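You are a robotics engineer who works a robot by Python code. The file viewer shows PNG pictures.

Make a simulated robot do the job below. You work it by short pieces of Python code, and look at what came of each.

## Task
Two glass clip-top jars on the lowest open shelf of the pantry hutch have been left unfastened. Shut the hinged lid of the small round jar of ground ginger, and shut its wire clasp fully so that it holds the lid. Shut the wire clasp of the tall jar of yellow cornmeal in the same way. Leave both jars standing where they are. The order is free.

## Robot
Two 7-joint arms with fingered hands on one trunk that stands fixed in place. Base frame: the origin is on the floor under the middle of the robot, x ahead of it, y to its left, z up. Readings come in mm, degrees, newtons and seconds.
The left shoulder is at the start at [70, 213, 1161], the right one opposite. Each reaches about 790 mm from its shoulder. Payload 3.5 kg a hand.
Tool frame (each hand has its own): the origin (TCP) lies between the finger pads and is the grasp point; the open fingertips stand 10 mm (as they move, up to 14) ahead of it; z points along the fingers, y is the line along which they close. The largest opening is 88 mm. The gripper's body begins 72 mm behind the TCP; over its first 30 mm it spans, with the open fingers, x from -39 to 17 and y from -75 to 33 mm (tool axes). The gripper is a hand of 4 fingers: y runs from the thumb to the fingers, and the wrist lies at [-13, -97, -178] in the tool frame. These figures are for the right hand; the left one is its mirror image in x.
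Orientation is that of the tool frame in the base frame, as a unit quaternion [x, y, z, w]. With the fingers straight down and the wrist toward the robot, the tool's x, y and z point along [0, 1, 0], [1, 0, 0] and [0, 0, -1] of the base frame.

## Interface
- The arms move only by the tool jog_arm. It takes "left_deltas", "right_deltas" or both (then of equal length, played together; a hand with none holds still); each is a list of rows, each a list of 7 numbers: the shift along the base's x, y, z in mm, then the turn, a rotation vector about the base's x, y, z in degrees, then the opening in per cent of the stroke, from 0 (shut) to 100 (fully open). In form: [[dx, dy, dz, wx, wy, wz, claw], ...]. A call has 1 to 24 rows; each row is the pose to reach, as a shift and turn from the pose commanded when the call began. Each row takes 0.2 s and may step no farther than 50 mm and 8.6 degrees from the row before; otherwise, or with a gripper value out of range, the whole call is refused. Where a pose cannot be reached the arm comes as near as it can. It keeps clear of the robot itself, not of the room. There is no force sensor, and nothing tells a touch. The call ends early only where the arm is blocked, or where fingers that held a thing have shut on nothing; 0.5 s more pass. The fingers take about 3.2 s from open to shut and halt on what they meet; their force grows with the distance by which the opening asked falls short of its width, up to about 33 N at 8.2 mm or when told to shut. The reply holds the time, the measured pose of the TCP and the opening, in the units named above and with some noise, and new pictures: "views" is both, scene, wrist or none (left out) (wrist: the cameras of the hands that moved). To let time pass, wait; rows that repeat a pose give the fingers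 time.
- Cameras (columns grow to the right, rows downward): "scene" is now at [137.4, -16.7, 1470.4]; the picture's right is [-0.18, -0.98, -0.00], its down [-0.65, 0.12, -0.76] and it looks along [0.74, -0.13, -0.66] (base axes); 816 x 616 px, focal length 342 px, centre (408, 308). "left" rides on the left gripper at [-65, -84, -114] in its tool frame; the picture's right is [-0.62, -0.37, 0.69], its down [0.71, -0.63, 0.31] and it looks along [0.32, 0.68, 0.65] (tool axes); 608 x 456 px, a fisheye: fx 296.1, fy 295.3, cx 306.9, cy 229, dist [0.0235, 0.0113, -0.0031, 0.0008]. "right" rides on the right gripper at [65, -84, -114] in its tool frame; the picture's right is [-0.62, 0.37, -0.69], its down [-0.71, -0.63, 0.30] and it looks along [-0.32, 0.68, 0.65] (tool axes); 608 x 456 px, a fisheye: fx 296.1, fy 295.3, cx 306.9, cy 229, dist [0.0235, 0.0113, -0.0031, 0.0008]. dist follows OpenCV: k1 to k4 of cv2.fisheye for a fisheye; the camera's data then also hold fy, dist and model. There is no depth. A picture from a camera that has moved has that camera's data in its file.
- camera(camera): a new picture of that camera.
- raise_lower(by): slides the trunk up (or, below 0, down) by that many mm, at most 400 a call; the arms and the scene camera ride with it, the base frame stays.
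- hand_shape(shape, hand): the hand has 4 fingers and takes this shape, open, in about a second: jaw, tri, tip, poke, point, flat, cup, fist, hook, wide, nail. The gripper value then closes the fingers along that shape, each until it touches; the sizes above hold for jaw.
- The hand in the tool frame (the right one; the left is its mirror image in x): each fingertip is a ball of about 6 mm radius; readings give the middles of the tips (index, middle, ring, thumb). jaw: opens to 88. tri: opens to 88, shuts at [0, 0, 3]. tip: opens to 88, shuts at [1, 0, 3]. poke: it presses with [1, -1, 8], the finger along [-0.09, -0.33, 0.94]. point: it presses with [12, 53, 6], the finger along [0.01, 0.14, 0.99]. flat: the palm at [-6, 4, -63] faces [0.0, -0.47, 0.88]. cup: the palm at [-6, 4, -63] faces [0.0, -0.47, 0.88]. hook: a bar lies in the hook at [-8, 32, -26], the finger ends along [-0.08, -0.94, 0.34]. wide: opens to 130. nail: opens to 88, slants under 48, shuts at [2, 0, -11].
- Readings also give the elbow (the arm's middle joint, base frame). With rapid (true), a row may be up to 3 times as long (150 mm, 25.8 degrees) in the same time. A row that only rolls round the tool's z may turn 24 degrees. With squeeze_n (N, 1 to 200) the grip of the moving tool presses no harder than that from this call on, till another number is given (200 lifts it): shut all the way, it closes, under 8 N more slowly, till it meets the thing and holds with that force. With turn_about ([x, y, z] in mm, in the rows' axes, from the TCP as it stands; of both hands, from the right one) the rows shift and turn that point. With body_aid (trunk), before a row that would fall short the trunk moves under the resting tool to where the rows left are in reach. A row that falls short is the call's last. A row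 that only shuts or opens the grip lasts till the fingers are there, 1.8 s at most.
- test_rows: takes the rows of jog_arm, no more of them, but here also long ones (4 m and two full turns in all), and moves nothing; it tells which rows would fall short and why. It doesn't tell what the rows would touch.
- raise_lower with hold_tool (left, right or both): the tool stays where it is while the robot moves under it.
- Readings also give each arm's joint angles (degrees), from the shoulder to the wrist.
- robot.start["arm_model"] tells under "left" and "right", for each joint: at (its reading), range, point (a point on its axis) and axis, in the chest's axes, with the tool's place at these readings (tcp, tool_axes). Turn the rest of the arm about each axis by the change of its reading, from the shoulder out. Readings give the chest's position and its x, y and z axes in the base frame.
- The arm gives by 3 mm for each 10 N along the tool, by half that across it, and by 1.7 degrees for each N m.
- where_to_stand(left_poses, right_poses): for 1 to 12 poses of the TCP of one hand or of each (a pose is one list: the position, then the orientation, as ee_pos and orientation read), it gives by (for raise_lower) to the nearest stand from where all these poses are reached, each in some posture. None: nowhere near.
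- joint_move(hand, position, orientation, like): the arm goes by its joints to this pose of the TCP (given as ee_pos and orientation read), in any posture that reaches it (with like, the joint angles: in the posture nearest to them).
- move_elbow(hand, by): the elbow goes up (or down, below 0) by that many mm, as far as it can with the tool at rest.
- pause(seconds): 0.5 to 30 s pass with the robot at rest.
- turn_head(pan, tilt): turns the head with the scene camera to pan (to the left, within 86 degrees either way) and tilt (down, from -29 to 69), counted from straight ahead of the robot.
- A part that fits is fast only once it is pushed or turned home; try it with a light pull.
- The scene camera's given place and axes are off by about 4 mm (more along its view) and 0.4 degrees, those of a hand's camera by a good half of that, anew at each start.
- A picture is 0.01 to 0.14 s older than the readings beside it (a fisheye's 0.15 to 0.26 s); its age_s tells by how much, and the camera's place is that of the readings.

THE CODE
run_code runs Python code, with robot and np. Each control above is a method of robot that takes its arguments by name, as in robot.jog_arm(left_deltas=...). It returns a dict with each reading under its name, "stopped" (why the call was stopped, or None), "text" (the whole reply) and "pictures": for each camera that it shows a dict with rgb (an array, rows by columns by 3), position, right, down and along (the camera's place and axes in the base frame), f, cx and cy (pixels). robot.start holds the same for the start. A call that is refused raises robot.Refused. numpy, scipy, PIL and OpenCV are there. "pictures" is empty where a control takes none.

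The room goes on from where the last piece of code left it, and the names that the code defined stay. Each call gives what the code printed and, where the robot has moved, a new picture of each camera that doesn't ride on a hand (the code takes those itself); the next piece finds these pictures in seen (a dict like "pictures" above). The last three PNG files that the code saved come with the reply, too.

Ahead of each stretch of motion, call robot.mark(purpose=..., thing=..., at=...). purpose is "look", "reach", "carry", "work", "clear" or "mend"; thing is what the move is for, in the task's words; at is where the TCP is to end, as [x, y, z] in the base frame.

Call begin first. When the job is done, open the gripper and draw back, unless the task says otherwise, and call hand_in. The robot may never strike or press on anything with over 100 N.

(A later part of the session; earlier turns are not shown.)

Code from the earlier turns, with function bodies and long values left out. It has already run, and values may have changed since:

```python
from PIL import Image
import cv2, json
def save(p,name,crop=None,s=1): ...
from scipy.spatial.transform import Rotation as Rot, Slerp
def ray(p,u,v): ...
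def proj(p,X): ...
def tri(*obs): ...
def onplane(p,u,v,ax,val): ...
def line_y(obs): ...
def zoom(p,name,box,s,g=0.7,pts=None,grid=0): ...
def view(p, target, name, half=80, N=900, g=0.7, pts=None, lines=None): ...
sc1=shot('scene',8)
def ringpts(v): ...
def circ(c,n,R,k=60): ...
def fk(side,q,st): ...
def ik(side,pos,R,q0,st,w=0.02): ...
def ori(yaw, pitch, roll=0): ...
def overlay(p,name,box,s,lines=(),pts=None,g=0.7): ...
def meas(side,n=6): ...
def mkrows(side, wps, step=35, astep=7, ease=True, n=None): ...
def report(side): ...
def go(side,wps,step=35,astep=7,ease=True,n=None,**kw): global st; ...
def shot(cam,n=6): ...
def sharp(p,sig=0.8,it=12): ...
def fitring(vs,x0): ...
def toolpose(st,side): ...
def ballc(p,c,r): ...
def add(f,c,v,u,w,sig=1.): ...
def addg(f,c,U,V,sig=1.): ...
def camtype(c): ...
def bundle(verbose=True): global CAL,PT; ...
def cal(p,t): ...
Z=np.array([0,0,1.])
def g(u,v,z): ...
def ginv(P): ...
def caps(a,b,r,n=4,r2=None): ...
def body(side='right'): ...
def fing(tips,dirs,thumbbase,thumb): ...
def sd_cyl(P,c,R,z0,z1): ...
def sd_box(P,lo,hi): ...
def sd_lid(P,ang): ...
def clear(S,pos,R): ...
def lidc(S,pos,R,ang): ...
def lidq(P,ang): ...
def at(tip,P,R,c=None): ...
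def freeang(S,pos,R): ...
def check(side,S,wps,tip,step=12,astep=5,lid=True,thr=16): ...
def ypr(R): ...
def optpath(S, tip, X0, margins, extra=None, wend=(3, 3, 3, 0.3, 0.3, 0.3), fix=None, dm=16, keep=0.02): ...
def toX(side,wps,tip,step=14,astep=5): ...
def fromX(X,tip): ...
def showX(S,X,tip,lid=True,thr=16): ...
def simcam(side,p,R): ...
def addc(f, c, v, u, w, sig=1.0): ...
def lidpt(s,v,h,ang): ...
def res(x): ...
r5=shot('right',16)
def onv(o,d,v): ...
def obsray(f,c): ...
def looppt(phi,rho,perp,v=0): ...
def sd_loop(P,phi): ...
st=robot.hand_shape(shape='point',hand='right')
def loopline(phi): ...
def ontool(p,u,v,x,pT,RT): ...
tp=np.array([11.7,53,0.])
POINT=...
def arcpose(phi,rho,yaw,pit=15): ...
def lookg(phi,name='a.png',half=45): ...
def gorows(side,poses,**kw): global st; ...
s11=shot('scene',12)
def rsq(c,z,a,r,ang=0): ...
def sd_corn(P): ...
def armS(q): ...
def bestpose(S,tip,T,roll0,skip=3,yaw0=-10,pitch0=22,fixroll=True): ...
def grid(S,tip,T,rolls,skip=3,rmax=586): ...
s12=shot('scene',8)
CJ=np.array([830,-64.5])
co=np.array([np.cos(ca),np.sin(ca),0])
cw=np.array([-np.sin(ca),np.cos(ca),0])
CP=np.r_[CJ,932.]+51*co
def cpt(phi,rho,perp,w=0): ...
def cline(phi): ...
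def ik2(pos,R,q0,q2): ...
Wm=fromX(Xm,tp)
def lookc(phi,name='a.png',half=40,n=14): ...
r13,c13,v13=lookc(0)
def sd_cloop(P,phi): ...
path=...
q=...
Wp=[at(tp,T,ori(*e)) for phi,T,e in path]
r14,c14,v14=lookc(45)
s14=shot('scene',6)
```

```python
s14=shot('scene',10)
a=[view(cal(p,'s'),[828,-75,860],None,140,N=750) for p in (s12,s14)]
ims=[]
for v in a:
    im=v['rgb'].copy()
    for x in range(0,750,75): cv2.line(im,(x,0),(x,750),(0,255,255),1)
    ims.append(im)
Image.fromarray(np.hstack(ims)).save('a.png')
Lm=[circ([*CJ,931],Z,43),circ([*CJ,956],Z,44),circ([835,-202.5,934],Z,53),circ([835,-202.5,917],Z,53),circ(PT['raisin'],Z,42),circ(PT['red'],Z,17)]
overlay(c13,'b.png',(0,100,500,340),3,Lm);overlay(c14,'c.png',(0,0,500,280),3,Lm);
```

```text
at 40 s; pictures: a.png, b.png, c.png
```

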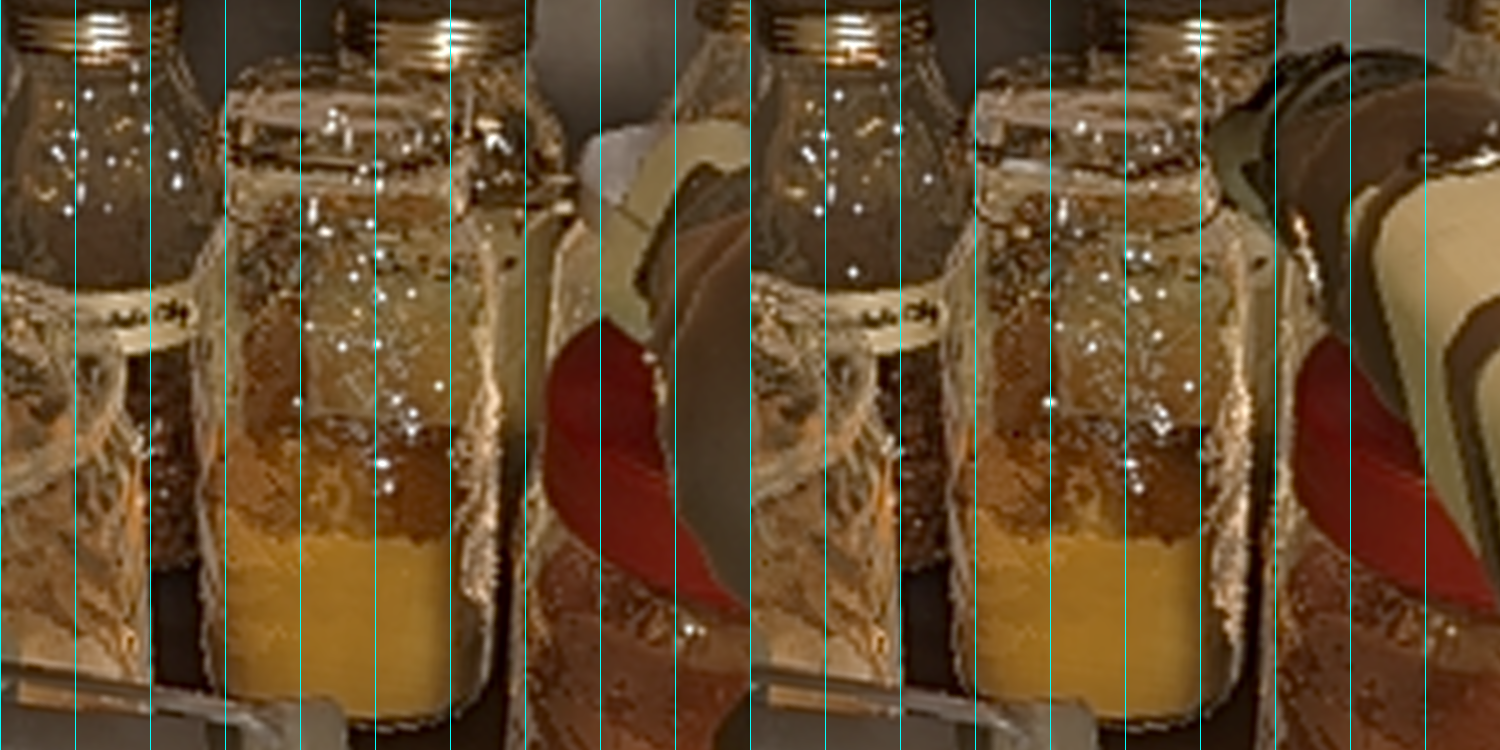

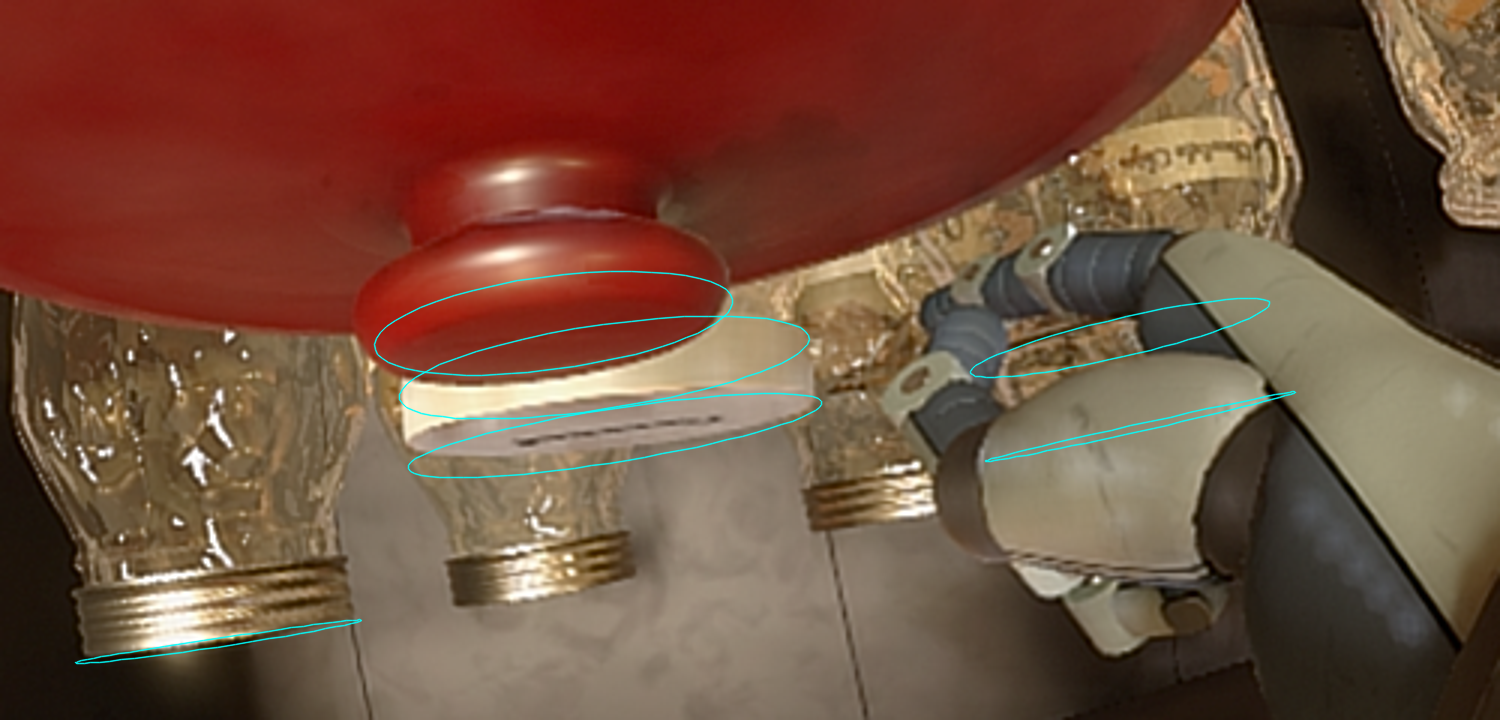

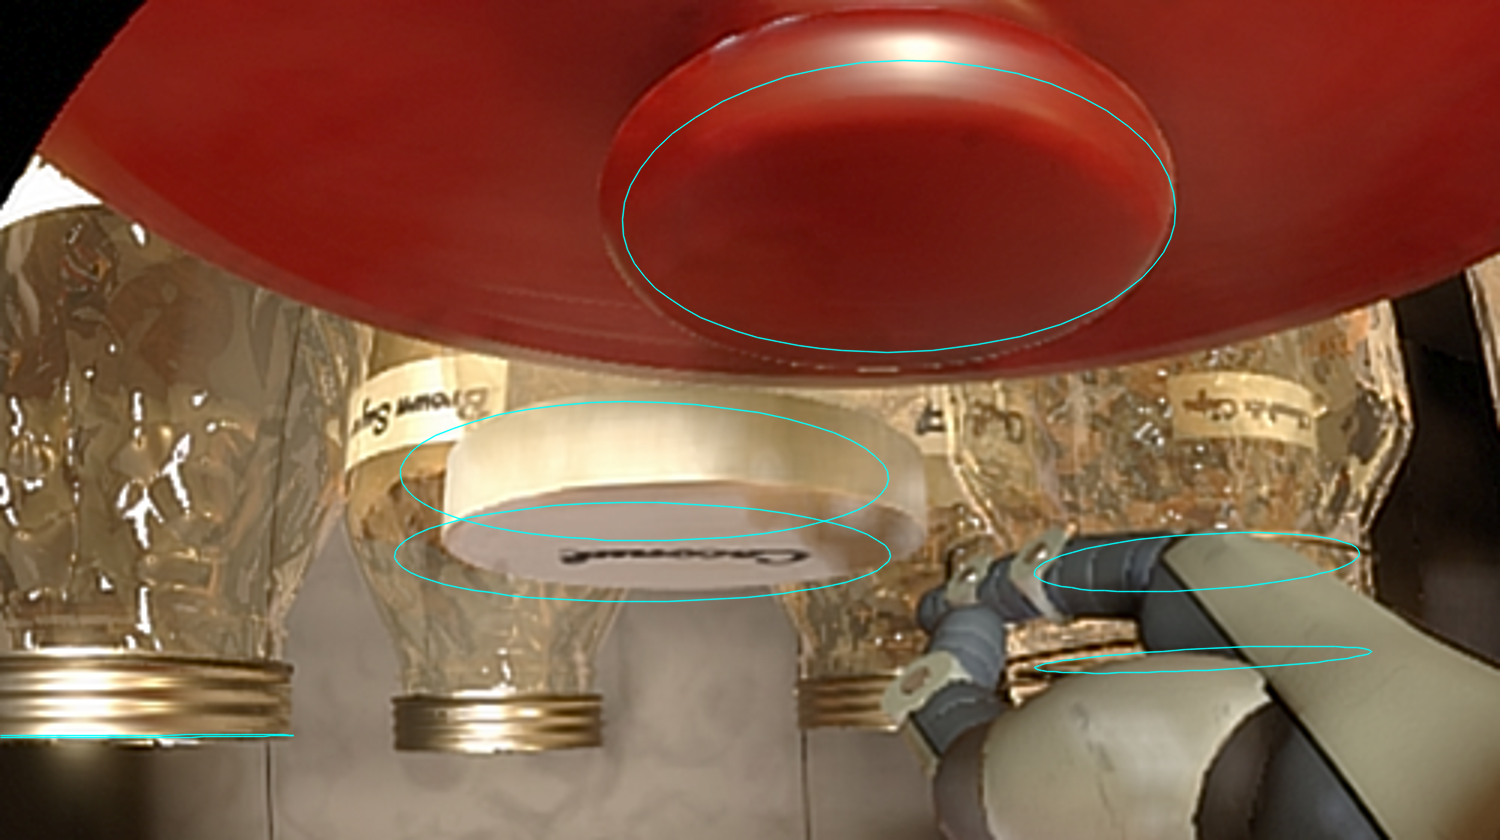

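```python
r15=shot('right',10);c15=cal(sharp(r15,0.8,8),'r')
print(robot.camera(camera='right')['text'])
def topdown(p,c,z,half=70,N=400):
    a=np.linspace(half,-half,N);Yg,Xg=np.meshgrid(a+c[1],a+c[0])
    m=proj(p,np.c_[Xg.ravel(),Yg.ravel(),np.full(N*N,z)]).reshape(N,N,2).astype(np.float32)-.5
    im=cv2.remap(((p['rgb']/255.)**.6*255).astype(np.uint8),m[...,0],m[...,1],cv2.INTER_CUBIC);cv2.circle(im,(N//2,N//2),int(53*N/2/half),(0,255,255),1);return im
Image.fromarray(np.hstack([topdown(p,[837,-202.5],931) for p in (cal(s11,'s'),cal(r5,'r'),c13,c15)])).save('a.png')
overlay(c15,'b.png',(0,0,500,280),3,Lm)
a=[view(cal(p,'s'),[828,-150,840],None,110,N=700,g=0.5)['rgb'][:,200:500] for p in (s11,s12,s14,shot('scene',8))]
Image.fromarray(np.hstack(a)).save('c.png')
```

```text
taken
at 40 s; pictures: a.png, b.png, c.png
```

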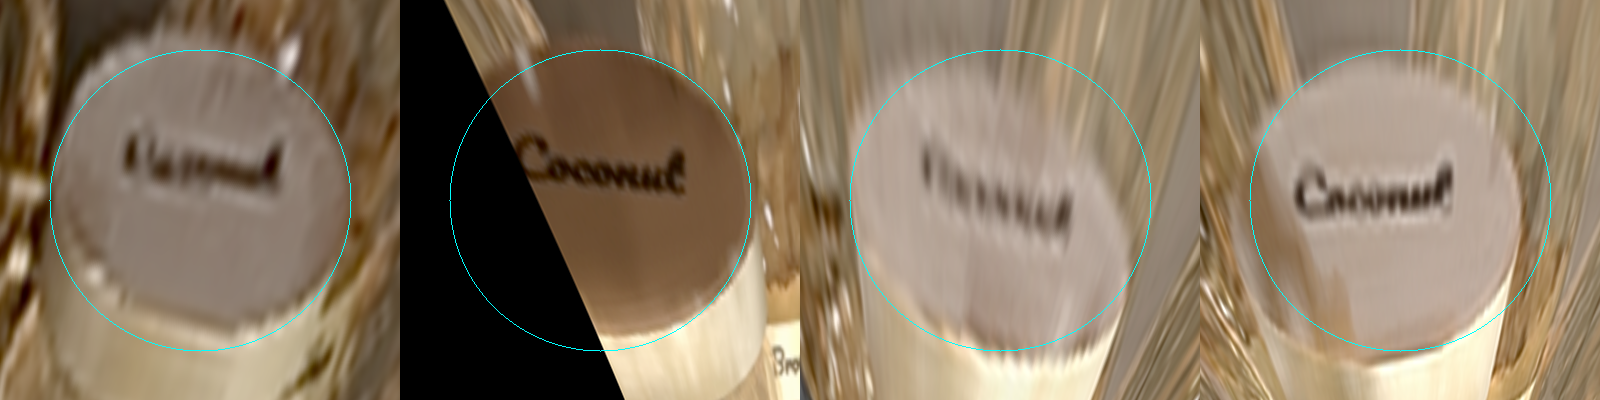

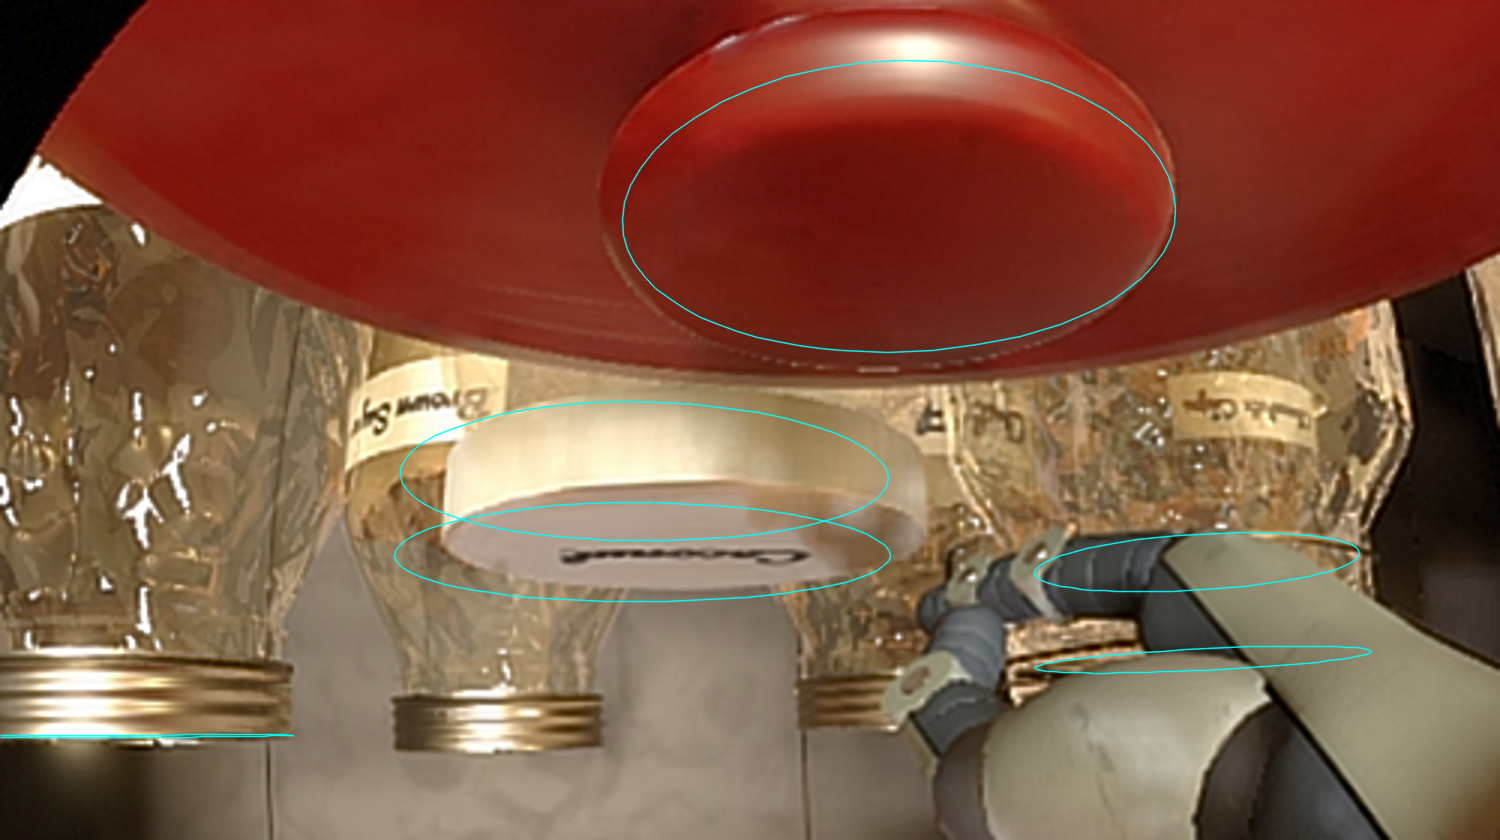

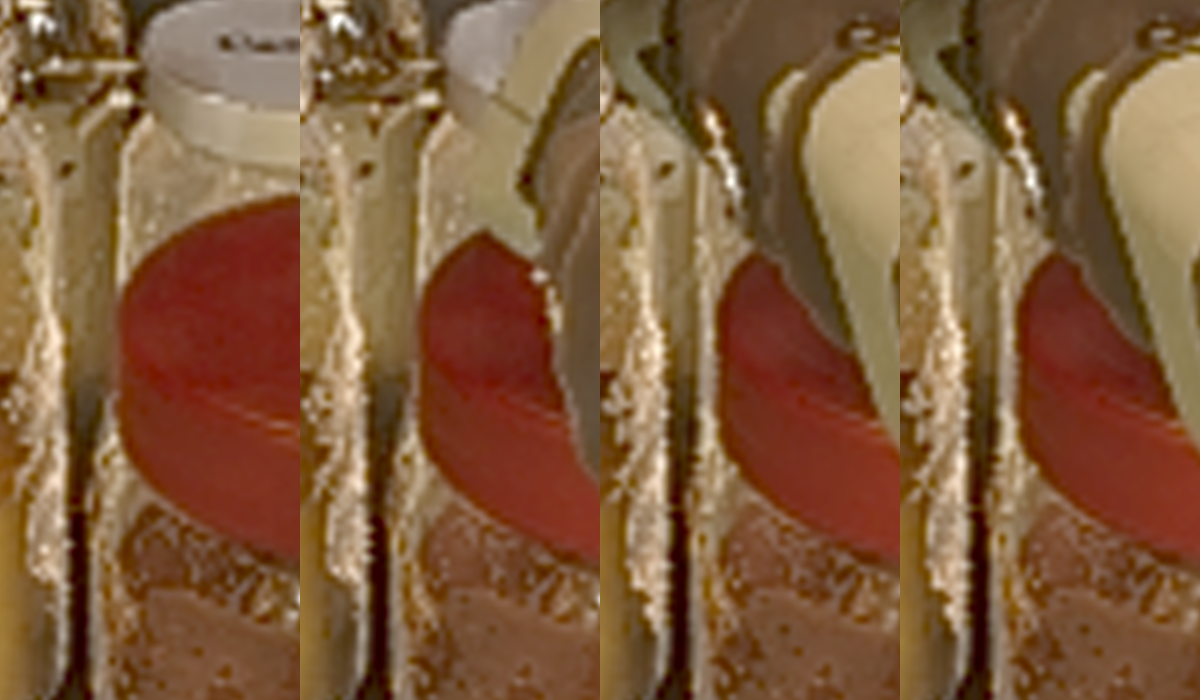

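```python
lref=shot('left',12);sref=shot('scene',12)
def shiftmm(a,b,t,X,half):
    A=[cv2.GaussianBlur(cv2.cvtColor(view(dict(cal(a,t),rgb=p['rgb']),X,None,half,N=200)['rgb'],cv2.COLOR_RGB2GRAY).astype(np.float32),(0,0),2) for p in (a,b)]
    M=np.eye(2,3,dtype=np.float32)
    try: cc,M=cv2.findTransformECC(A[0],A[1],M,cv2.MOTION_TRANSLATION)
    except cv2.error: return None
    return (M[:,2]*2*half/200).round(2),round(cc,2)
def jarmove():
    l=shot('left',12);s=shot('scene',12)
    print('left: lid',shiftmm(lref,l,'l',[830,-28,955],16),'base',shiftmm(lref,l,'l',[800,-65,760],60),'flour knob',shiftmm(lref,l,'l',[740,97,970],35))
    print('scene: neck',shiftmm(sref,s,'s',[830,-30,935],22),'base',shiftmm(sref,s,'s',[800,-65,780],45),'flour knob',shiftmm(sref,s,'s',[740,97,970],35))
    return l,s
Rc=ori(14,6,-133)
go('right',Wp[5:7]+[at(tp,cpt(90,32,7,-3),Rc)],5,3)
l16,s16=jarmove()
r16,c16,v16=lookc(90);view(cal(s16,'s'),[828,-100,935],'c.png',90);
```

```text
stopped: None | pos [ 801.3 -153.3 1002.9] err [-0.07 -2.17 -0.59] rot err [ 0.01  0.22 -0.02] w 80.3 
 tips [[13.4, 51.0, 0.8], [-7.8, -6.4, -48.2], [-21.1, -7.9, -53.1], [14.5, 26.5, -23.2]] q [132.5, -7.4, -8.6, 56.8, -15.3, 10.2, -125.7] chest [3.9, -1.9, 881.3]
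left: lid (array([-0.62, -0.3 ], dtype=float32), 0.93) base (array([-0.26, -0.48], dtype=float32), 0.98) flour knob (array([-0.46, -0.15], dtype=float32), 0.99)
scene: neck (array([-0.34, -0.02], dtype=float32), 0.87) base (array([-0.69, -0.34], dtype=float32), 0.95) flour knob (array([-0.79, -0.23], dtype=float32), 0.97)
tip [ 822.75 -124.32  962.33] cam [ 667.84 -231.27  970.52]
at 42 s; pictures: scene, a.png, c.png
```

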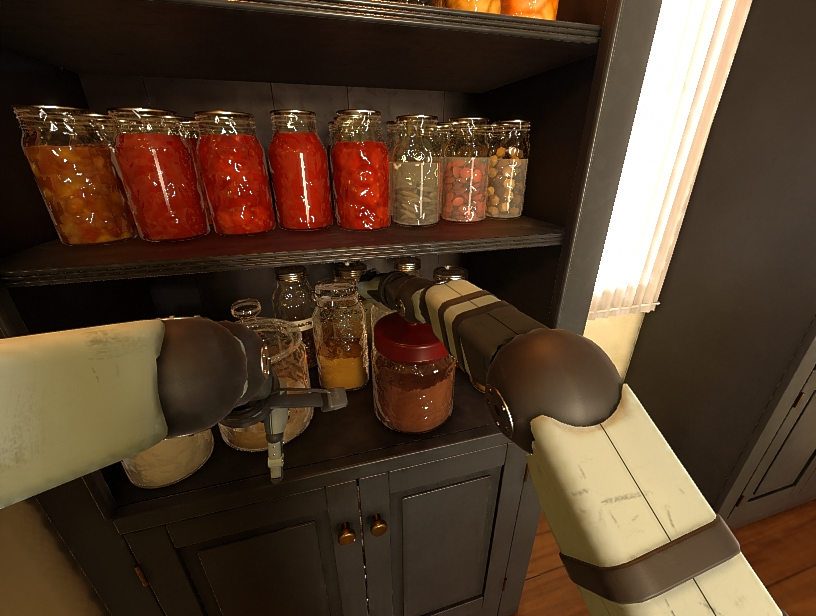

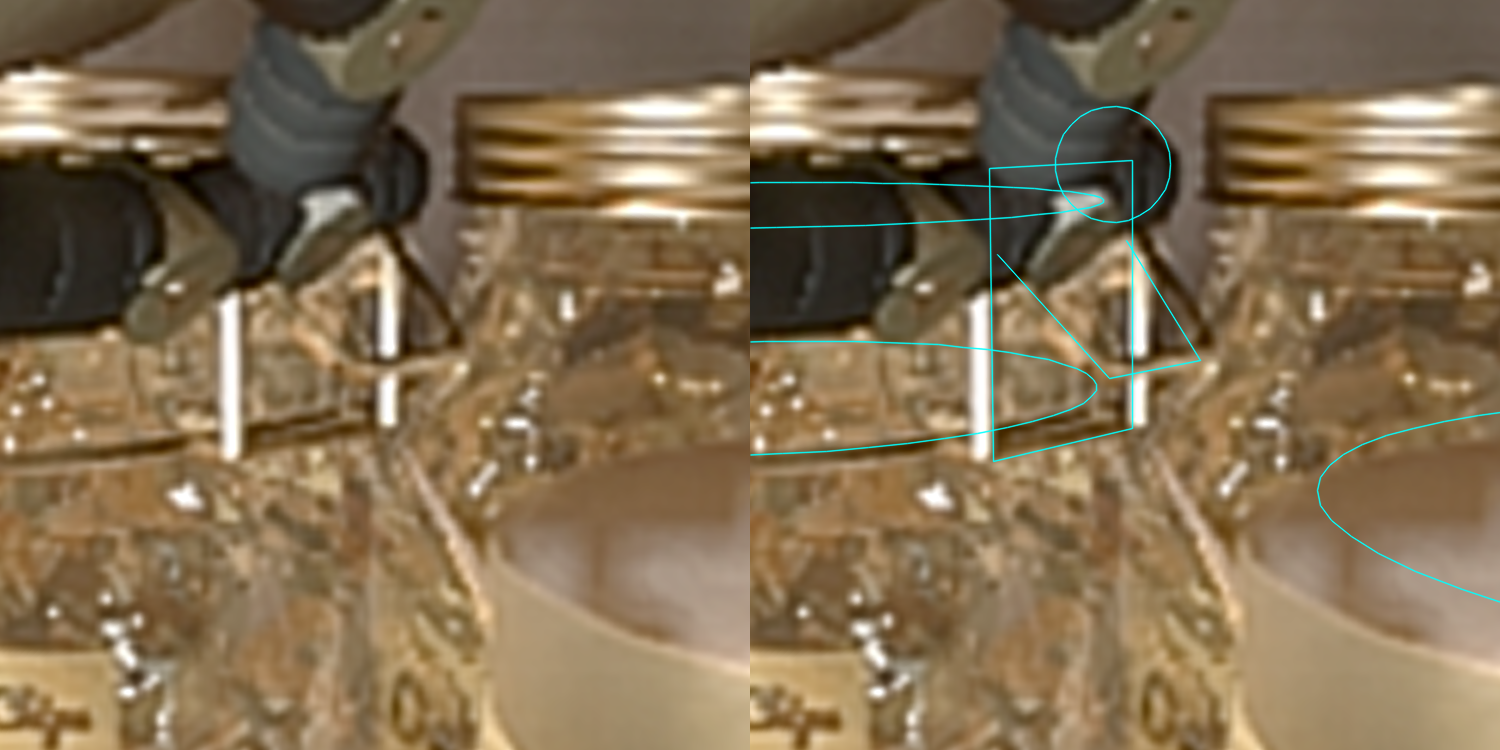

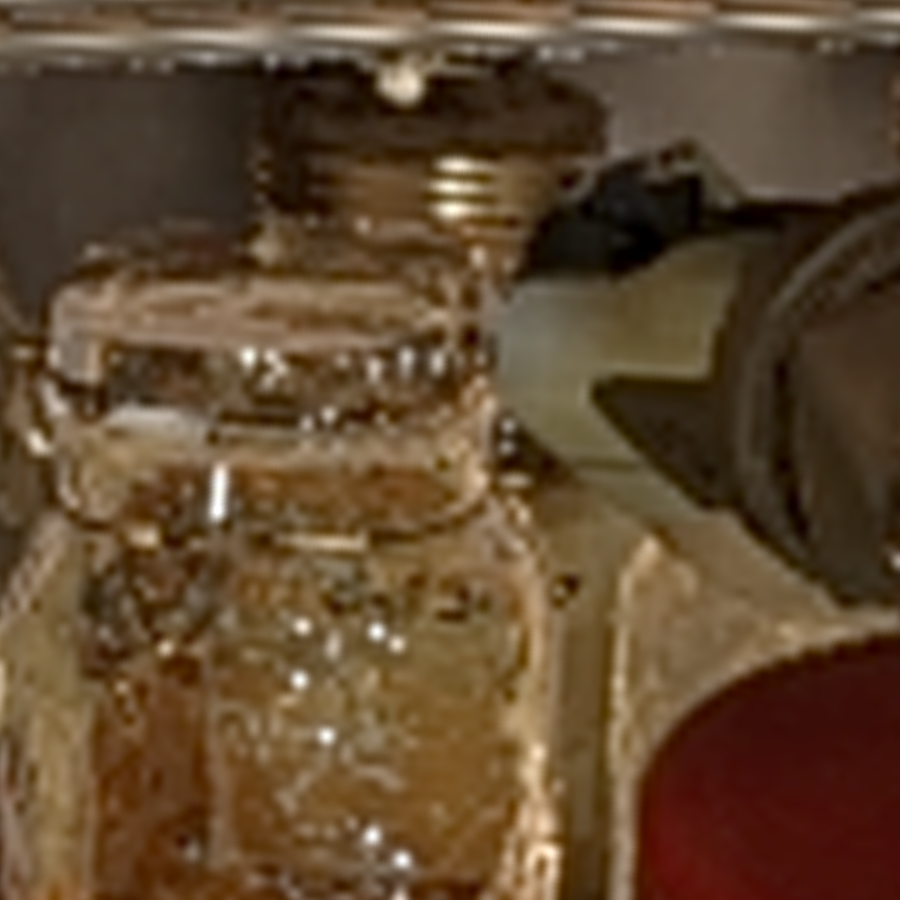

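```python
go('right',[at(tp,cpt(90,32,5,-3),Rc)],2,3)
l17,s17=jarmove()
r17,c17,v17=lookc(90)
```

```text
stopped: None | pos [ 800.7 -150.6 1005. ] err [-0.81 -1.47  1.51] rot err [ 0.02  0.16 -0.17] w 80.3 
 tips [[10.9, 52.3, -0.1], [-7.8, -6.4, -48.2], [-21.1, -7.9, -53.1], [14.5, 26.5, -23.2]] q [132.3, -7.6, -8.5, 56.3, -15.1, 10.0, -125.5] chest [3.8, -2.0, 881.3]
left: lid (array([-5.2 , -0.41], dtype=float32), 0.85) base (array([-1.34, -1.08], dtype=float32), 0.98) flour knob (array([-0.38,  0.05], dtype=float32), 0.99)
scene: neck (array([-4.5 ,  0.14], dtype=float32), 0.69) base (array([-2.27, -1.53], dtype=float32), 0.9) flour knob (array([-0.72, -0.15], dtype=float32), 0.97)
tip [ 822.27 -121.67  964.46] cam [ 666.93 -229.07  971.8 ]
at 43 s; pictures: scene, a.png
```

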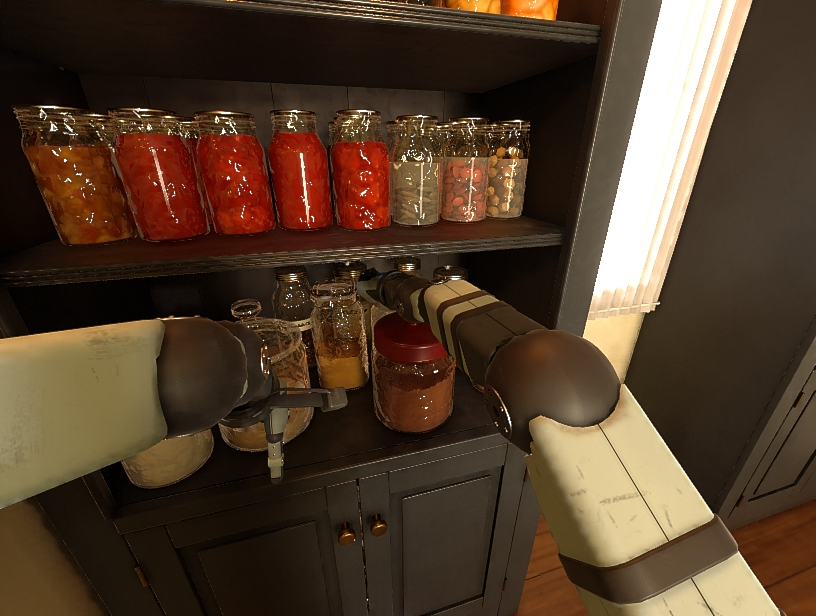

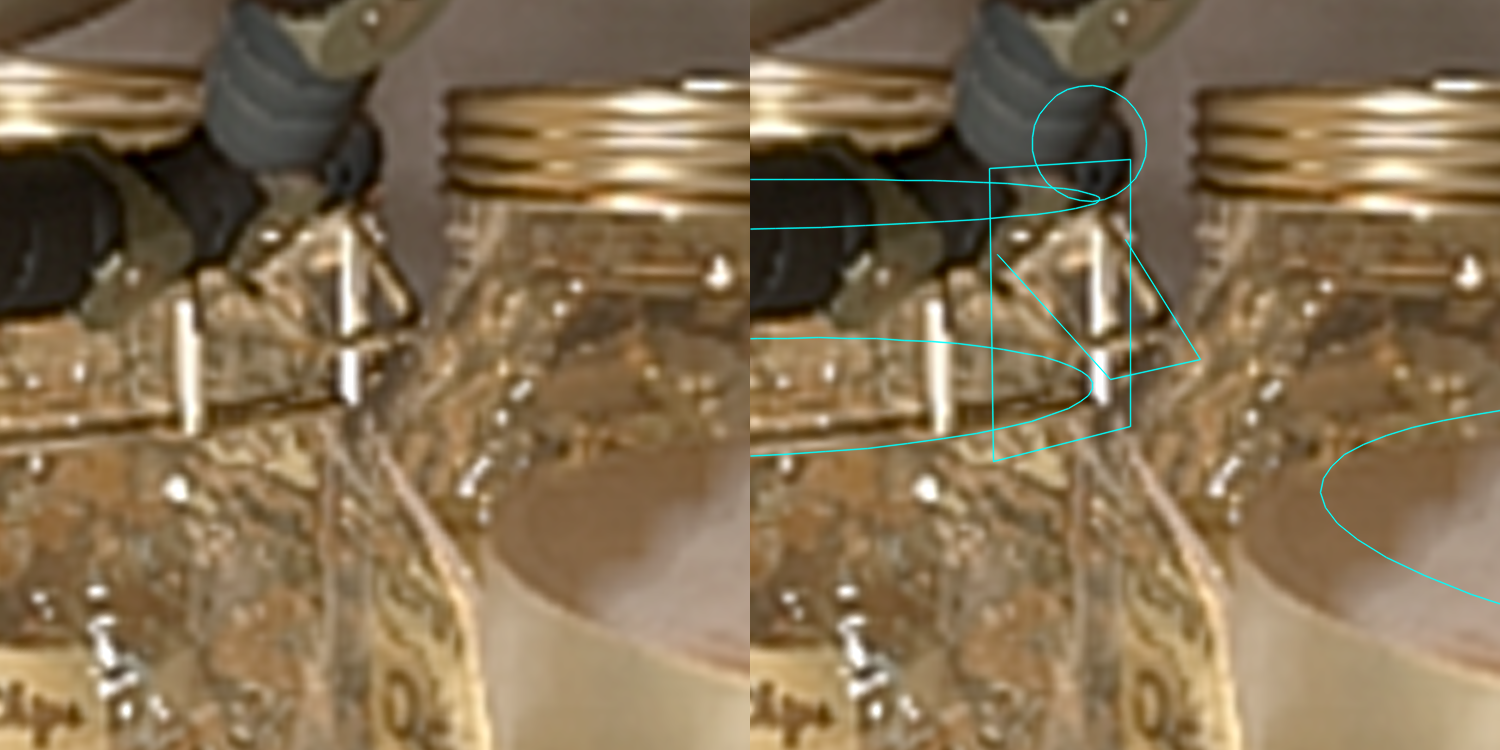

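```python
ps=[at(tp,cpt(90,32,d,-3),Rc) for d in (6,7.5,9,11,14)]+[at(tp,[816,-135,965],Rc),at(tp,[805,-141,968],ori(13,5,-133)),at(tp,[790,-146,973],ori(12,4,-133)),at(tp,[775,-148,976],ori(11,3,-133))]
for p,R,c in ps: print({k:v for k,v in clear(POINT,p,R).items() if v<25})
assert min(min(clear(POINT,p,R)[k] for k in ('red','upper')) for p,R,c in ps)>12
robot.mark(purpose='clear',thing='wire clasp of the cornmeal jar',at=ps[-1][0].round().tolist())
gorows('right',ps)
l18,s18=jarmove()
r18,c18,v18=lookc(90,n=20);view(c18,[828,-80,940],'b.png',70,N=1000);save(r18,'c.png',s=2)
```

```text
{'red': 19.6, 'upper': 21.7, 'corn': 6.1}
{'red': 20.6, 'upper': 21.7, 'corn': 7.6}
{'red': 21.7, 'upper': 21.7, 'corn': 9.1}
{'red': 23.1, 'upper': 21.7, 'corn': 11.1}
{'red': 23.6, 'upper': 21.7, 'corn': 14.1}
{'upper': 20.3, 'corn': 20.9}
{'upper': 24.0}
{}
{}
stopped: None | pos [ 749.2 -176.2 1014.6] err [-0.68  0.01 -0.37] rot err [-0.19  0.15  0.26] w 80.3 
 tips [[11.0, 52.6, 0.3], [-7.8, -6.4, -48.2], [-21.1, -7.9, -53.1], [14.5, 26.5, -23.2]] q [144.5, -7.6, -7.6, 77.8, -14.2, 21.5, -128.2] chest [3.5, -1.4, 880.9]
left: lid (array([-0.25, -0.14], dtype=float32), 0.94) base (array([-0.13, -0.43], dtype=float32), 0.98) flour knob (array([-0.04,  0.04], dtype=float32), 0.99)
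scene: neck (array([-0.04,  0.02], dtype=float32), 0.93) base (array([-0.  , -0.41], dtype=float32), 0.95) flour knob (array([ 0.11, -0.32], dtype=float32), 0.97)
tip [ 774.09 -148.01  975.47] cam [ 613.21 -247.73  975.92]
at 45 s; pictures: scene, a.png, b.png, c.png
```

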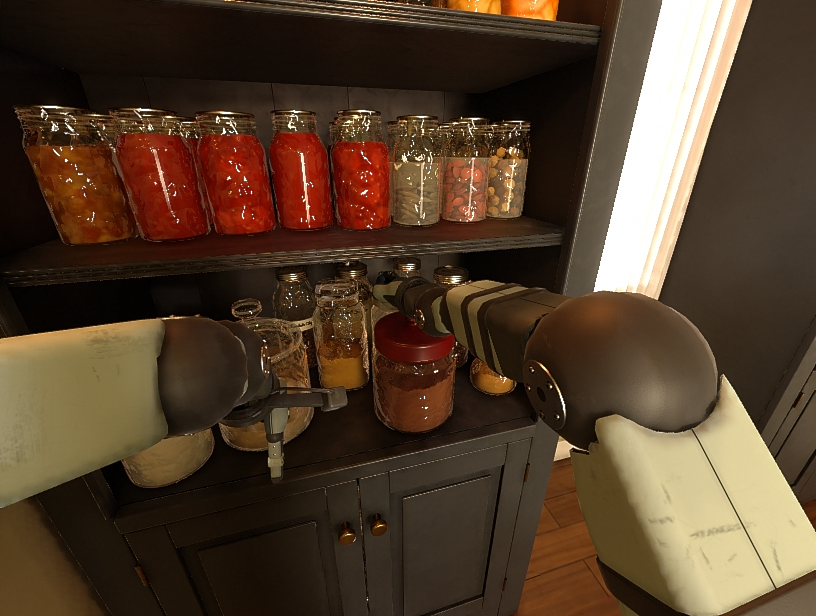

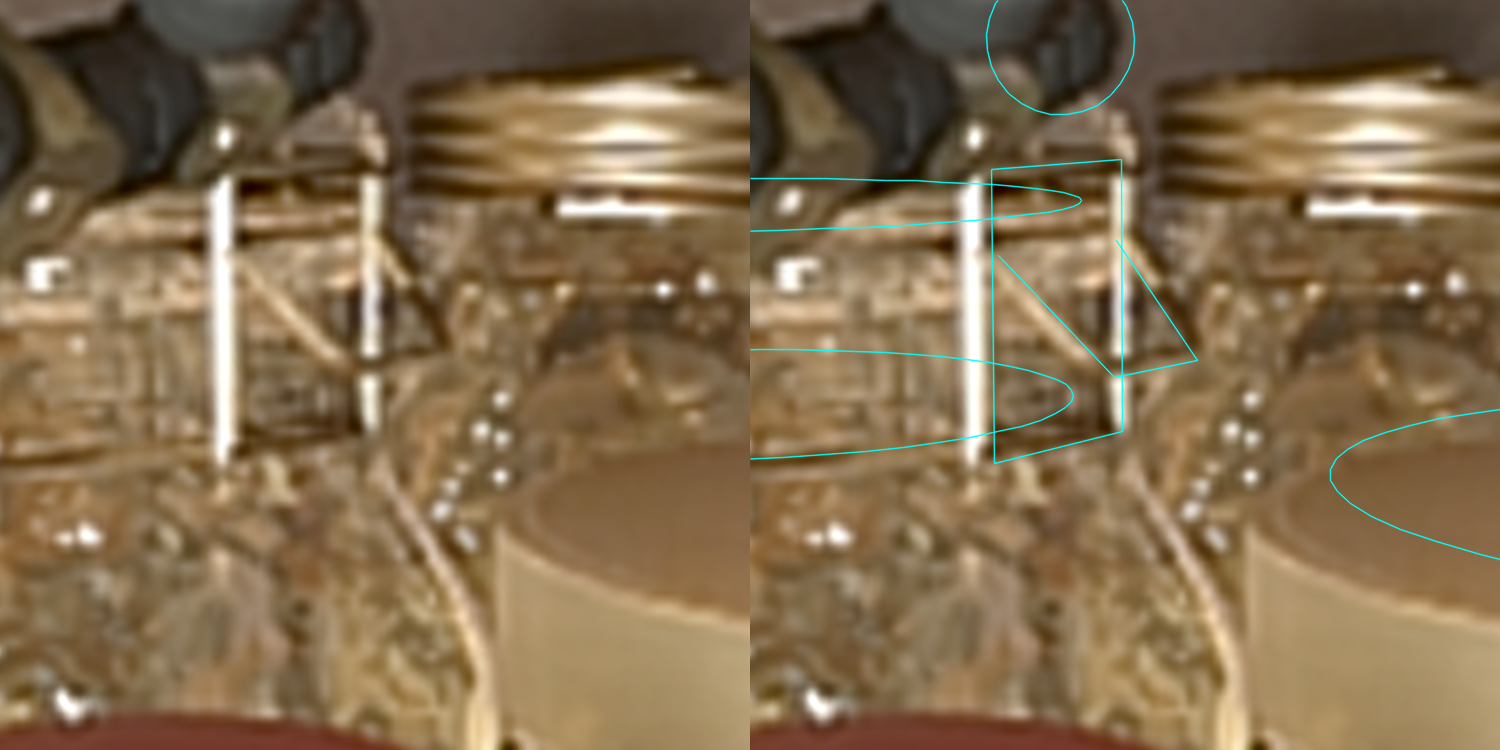

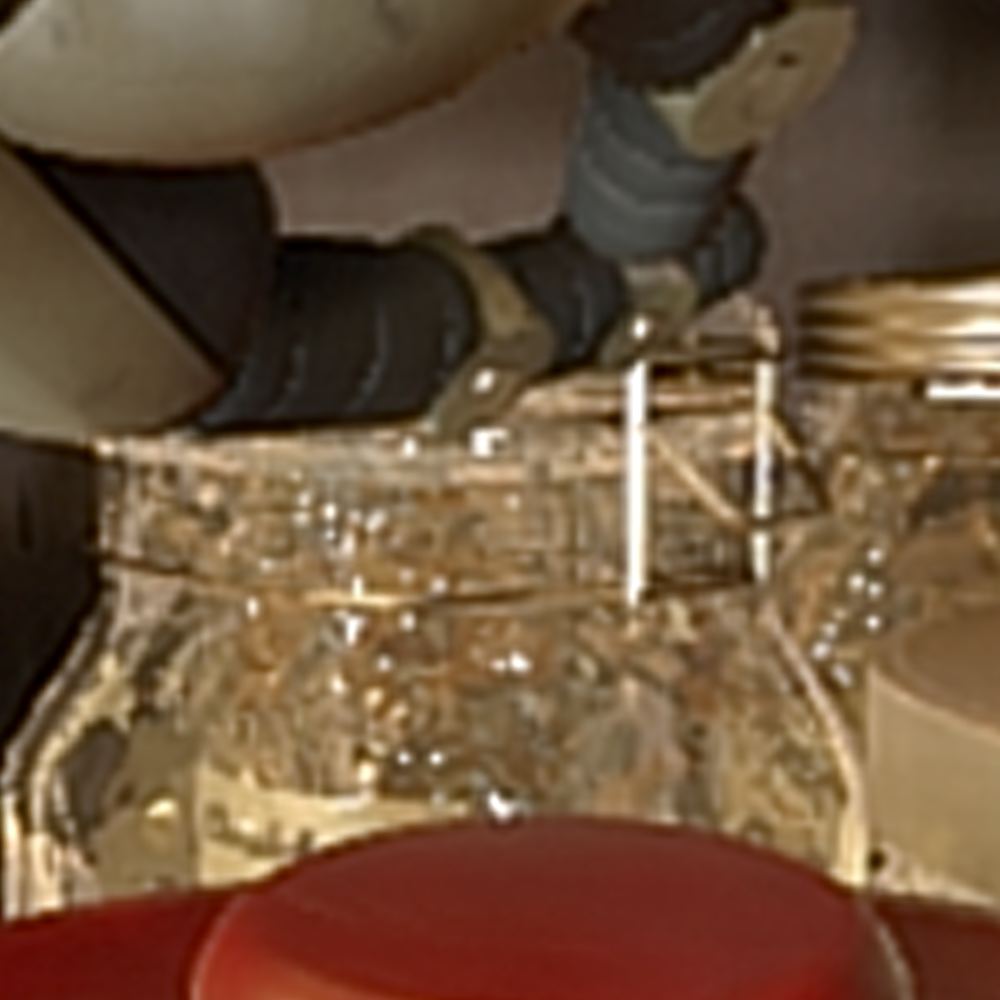

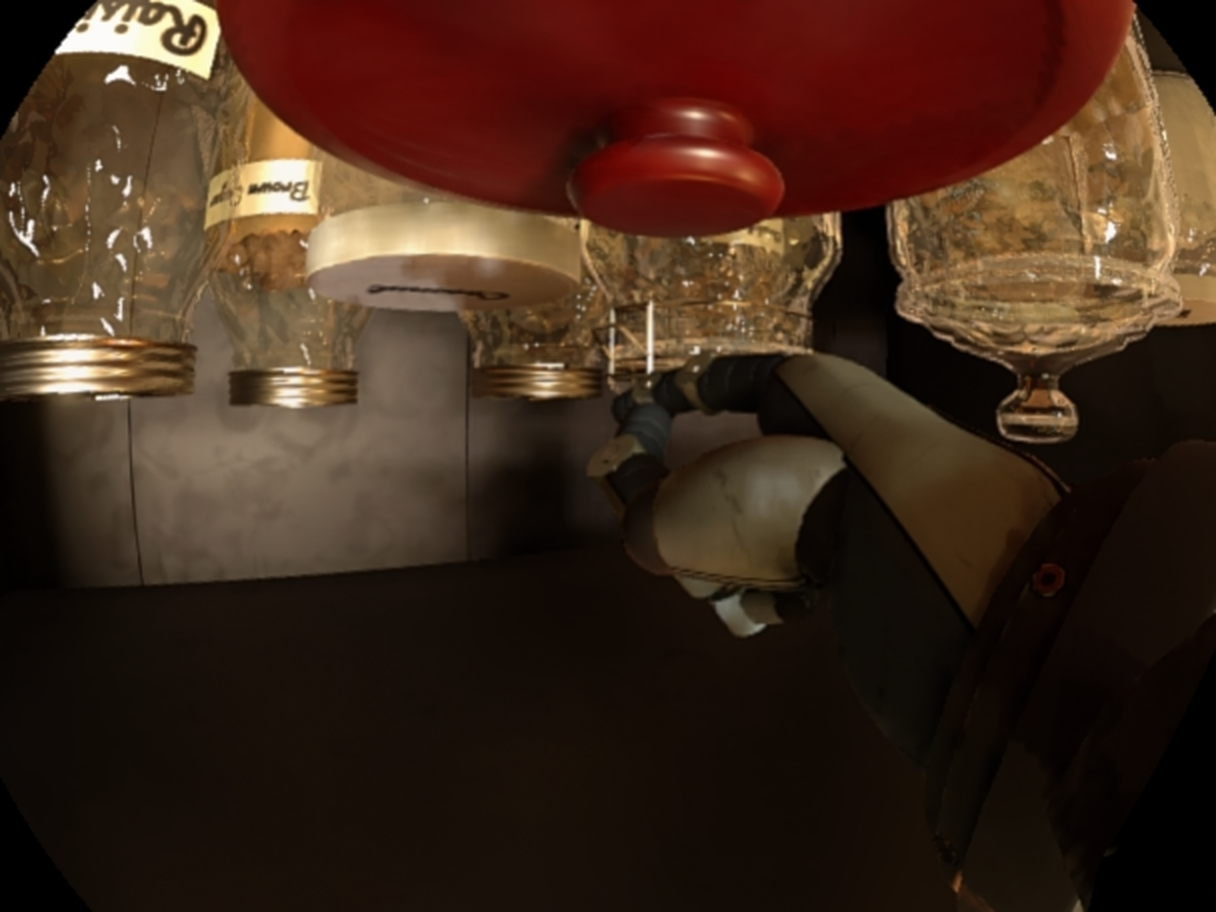

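```python
wo=[at(tp,[690,-165,988],ori(10,3,-110)),at(tp,[610,-215,975],ori(10,5,-85)),at(tp,[560,-275,945],ori(12,8,-60))]
rows,poses=mkrows('right',wo,25,7);q=np.array(st['right_joint angles'])
for p,R,c in poses:
    q,e=ik('right',p,R,q,st)
    print((p+R.apply(tp)).round(),{k:v for k,v in clear(POINT,p,R).items() if v<35},{k:v for k,v in clear(armS(q),np.zeros(3),Rot.identity()).items() if v<50},q.round(),round(e,1))
print(robot.test_rows(right_deltas=rows)['text'])
```

```text
[ 762. -150.  978.] {'red': 27.5, 'upper': 32.4} {'upper': 48.4} [ 147.   -7.   -6.   81.  -14.   23. -126.] 0.0
[ 746. -153.  980.] {'red': 28.5, 'upper': 31.6} {} [ 150.   -6.   -5.   86.  -14.   24. -124.] 0.0
[ 727. -157.  982.] {'red': 30.5} {} [ 154.   -4.   -4.   91.  -14.   25. -121.] 0.0
[ 707. -161.  985.] {'red': 33.3} {} [ 157.   -2.   -3.   97.  -14.   26. -118.] 0.0
[ 686. -167.  987.] {} {} [ 161.   -0.   -3.  102.  -14.   27. -115.] 0.0
[ 668. -178.  984.] {'red': 33.1} {} [ 164.    3.   -3.  106.  -15.   28. -113.] 0.0
[ 649. -190.  981.] {} {} [ 167.    6.   -4.  111.  -17.   28. -111.] 0.0
[ 630. -202.  978.] {} {} [ 170.    9.   -6.  115.  -18.   28. -110.] 0.0
[ 611. -214.  975.] {} {} [ 170.   -1.  -19.  118.  -34.   29. -101.] 0.0
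[ 598. -228.  968.] {} {} [170.  -1. -24. 120. -40.  28. -99.] 0.0
[ 587. -242.  961.] {} {} [170.   1. -28. 121. -44.  27. -98.] 0.0
[ 576. -254.  955.] {} {} [170.   3. -31. 123. -48.  25. -97.] 0.0
[ 567. -266.  950.] {} {} [170.   5. -34. 123. -51.  24. -96.] 0.0
[ 560. -275.  945.] {} {} [170.   7. -36. 124. -54.  22. -96.] 0.0
every row is in reach
right fingertips at the last pose, as now bent (base frame): [[559.0, -275.0, 945.0], [494.0, -314.0, 962.0], [492.0, -320.0, 975.0], [526.0, -286.0, 942.0]]
at 45 s; pictures: scene
```

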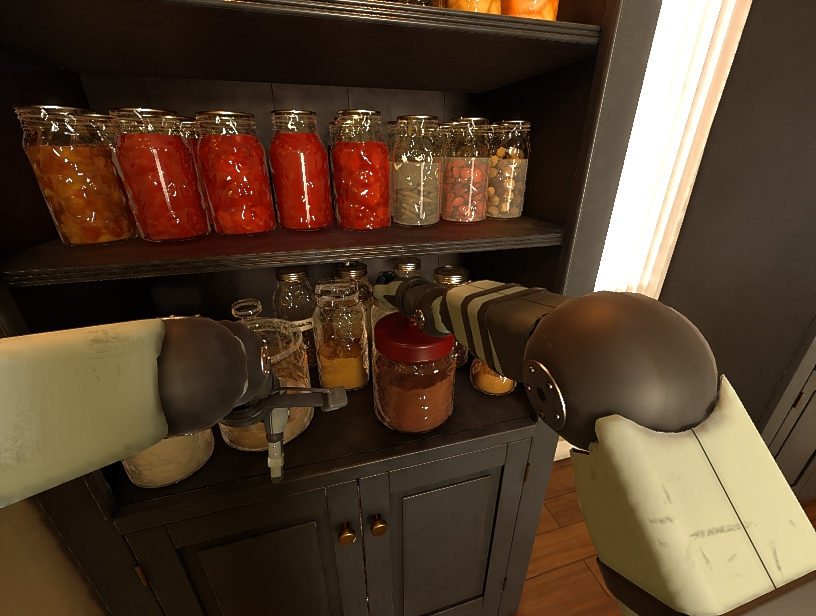

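```python
robot.mark(purpose='clear',thing='both clip-top jars',at=wo[-1][0].round().tolist())
go('right',wo,25,7)
r19=shot('right',20);c19=cal(sharp(r19,0.8,8),'r');s19=shot('scene',10)
a=view(c19,[828,-90,940],None,70,N=750)['rgb'];b=view(c19,g(-10,0,820),None,70,N=750,g=0.55)['rgb']
Image.fromarray(np.hstack([a,b])).save('a.png')
Image.fromarray(np.vstack([overlay(p,None,(220,250,540,440),3.5) for p in (sc1,s19)])).save('b.png')
Image.fromarray(np.hstack([topdown(p,[837,-202.5],931) for p in (cal(sc1,'s'),c18,cal(s19,'s'))])).save('c.png')
```

```text
stopped: None | pos [ 536.  -323.1  937.1] err [-0.28  0.3  -1.49] rot err [-0.12 -0.01 -0.06] w 80.3 
 tips [[11.0, 52.6, 0.3], [-7.8, -6.4, -48.2], [-21.1, -7.9, -53.1], [14.5, 26.5, -23.2]] q [168.4, 4.5, -39.1, 124.1, -57.5, 22.8, -95.3] chest [2.2, -1.5, 881.1]
at 49 s; pictures: scene, a.png, b.png, c.png
```

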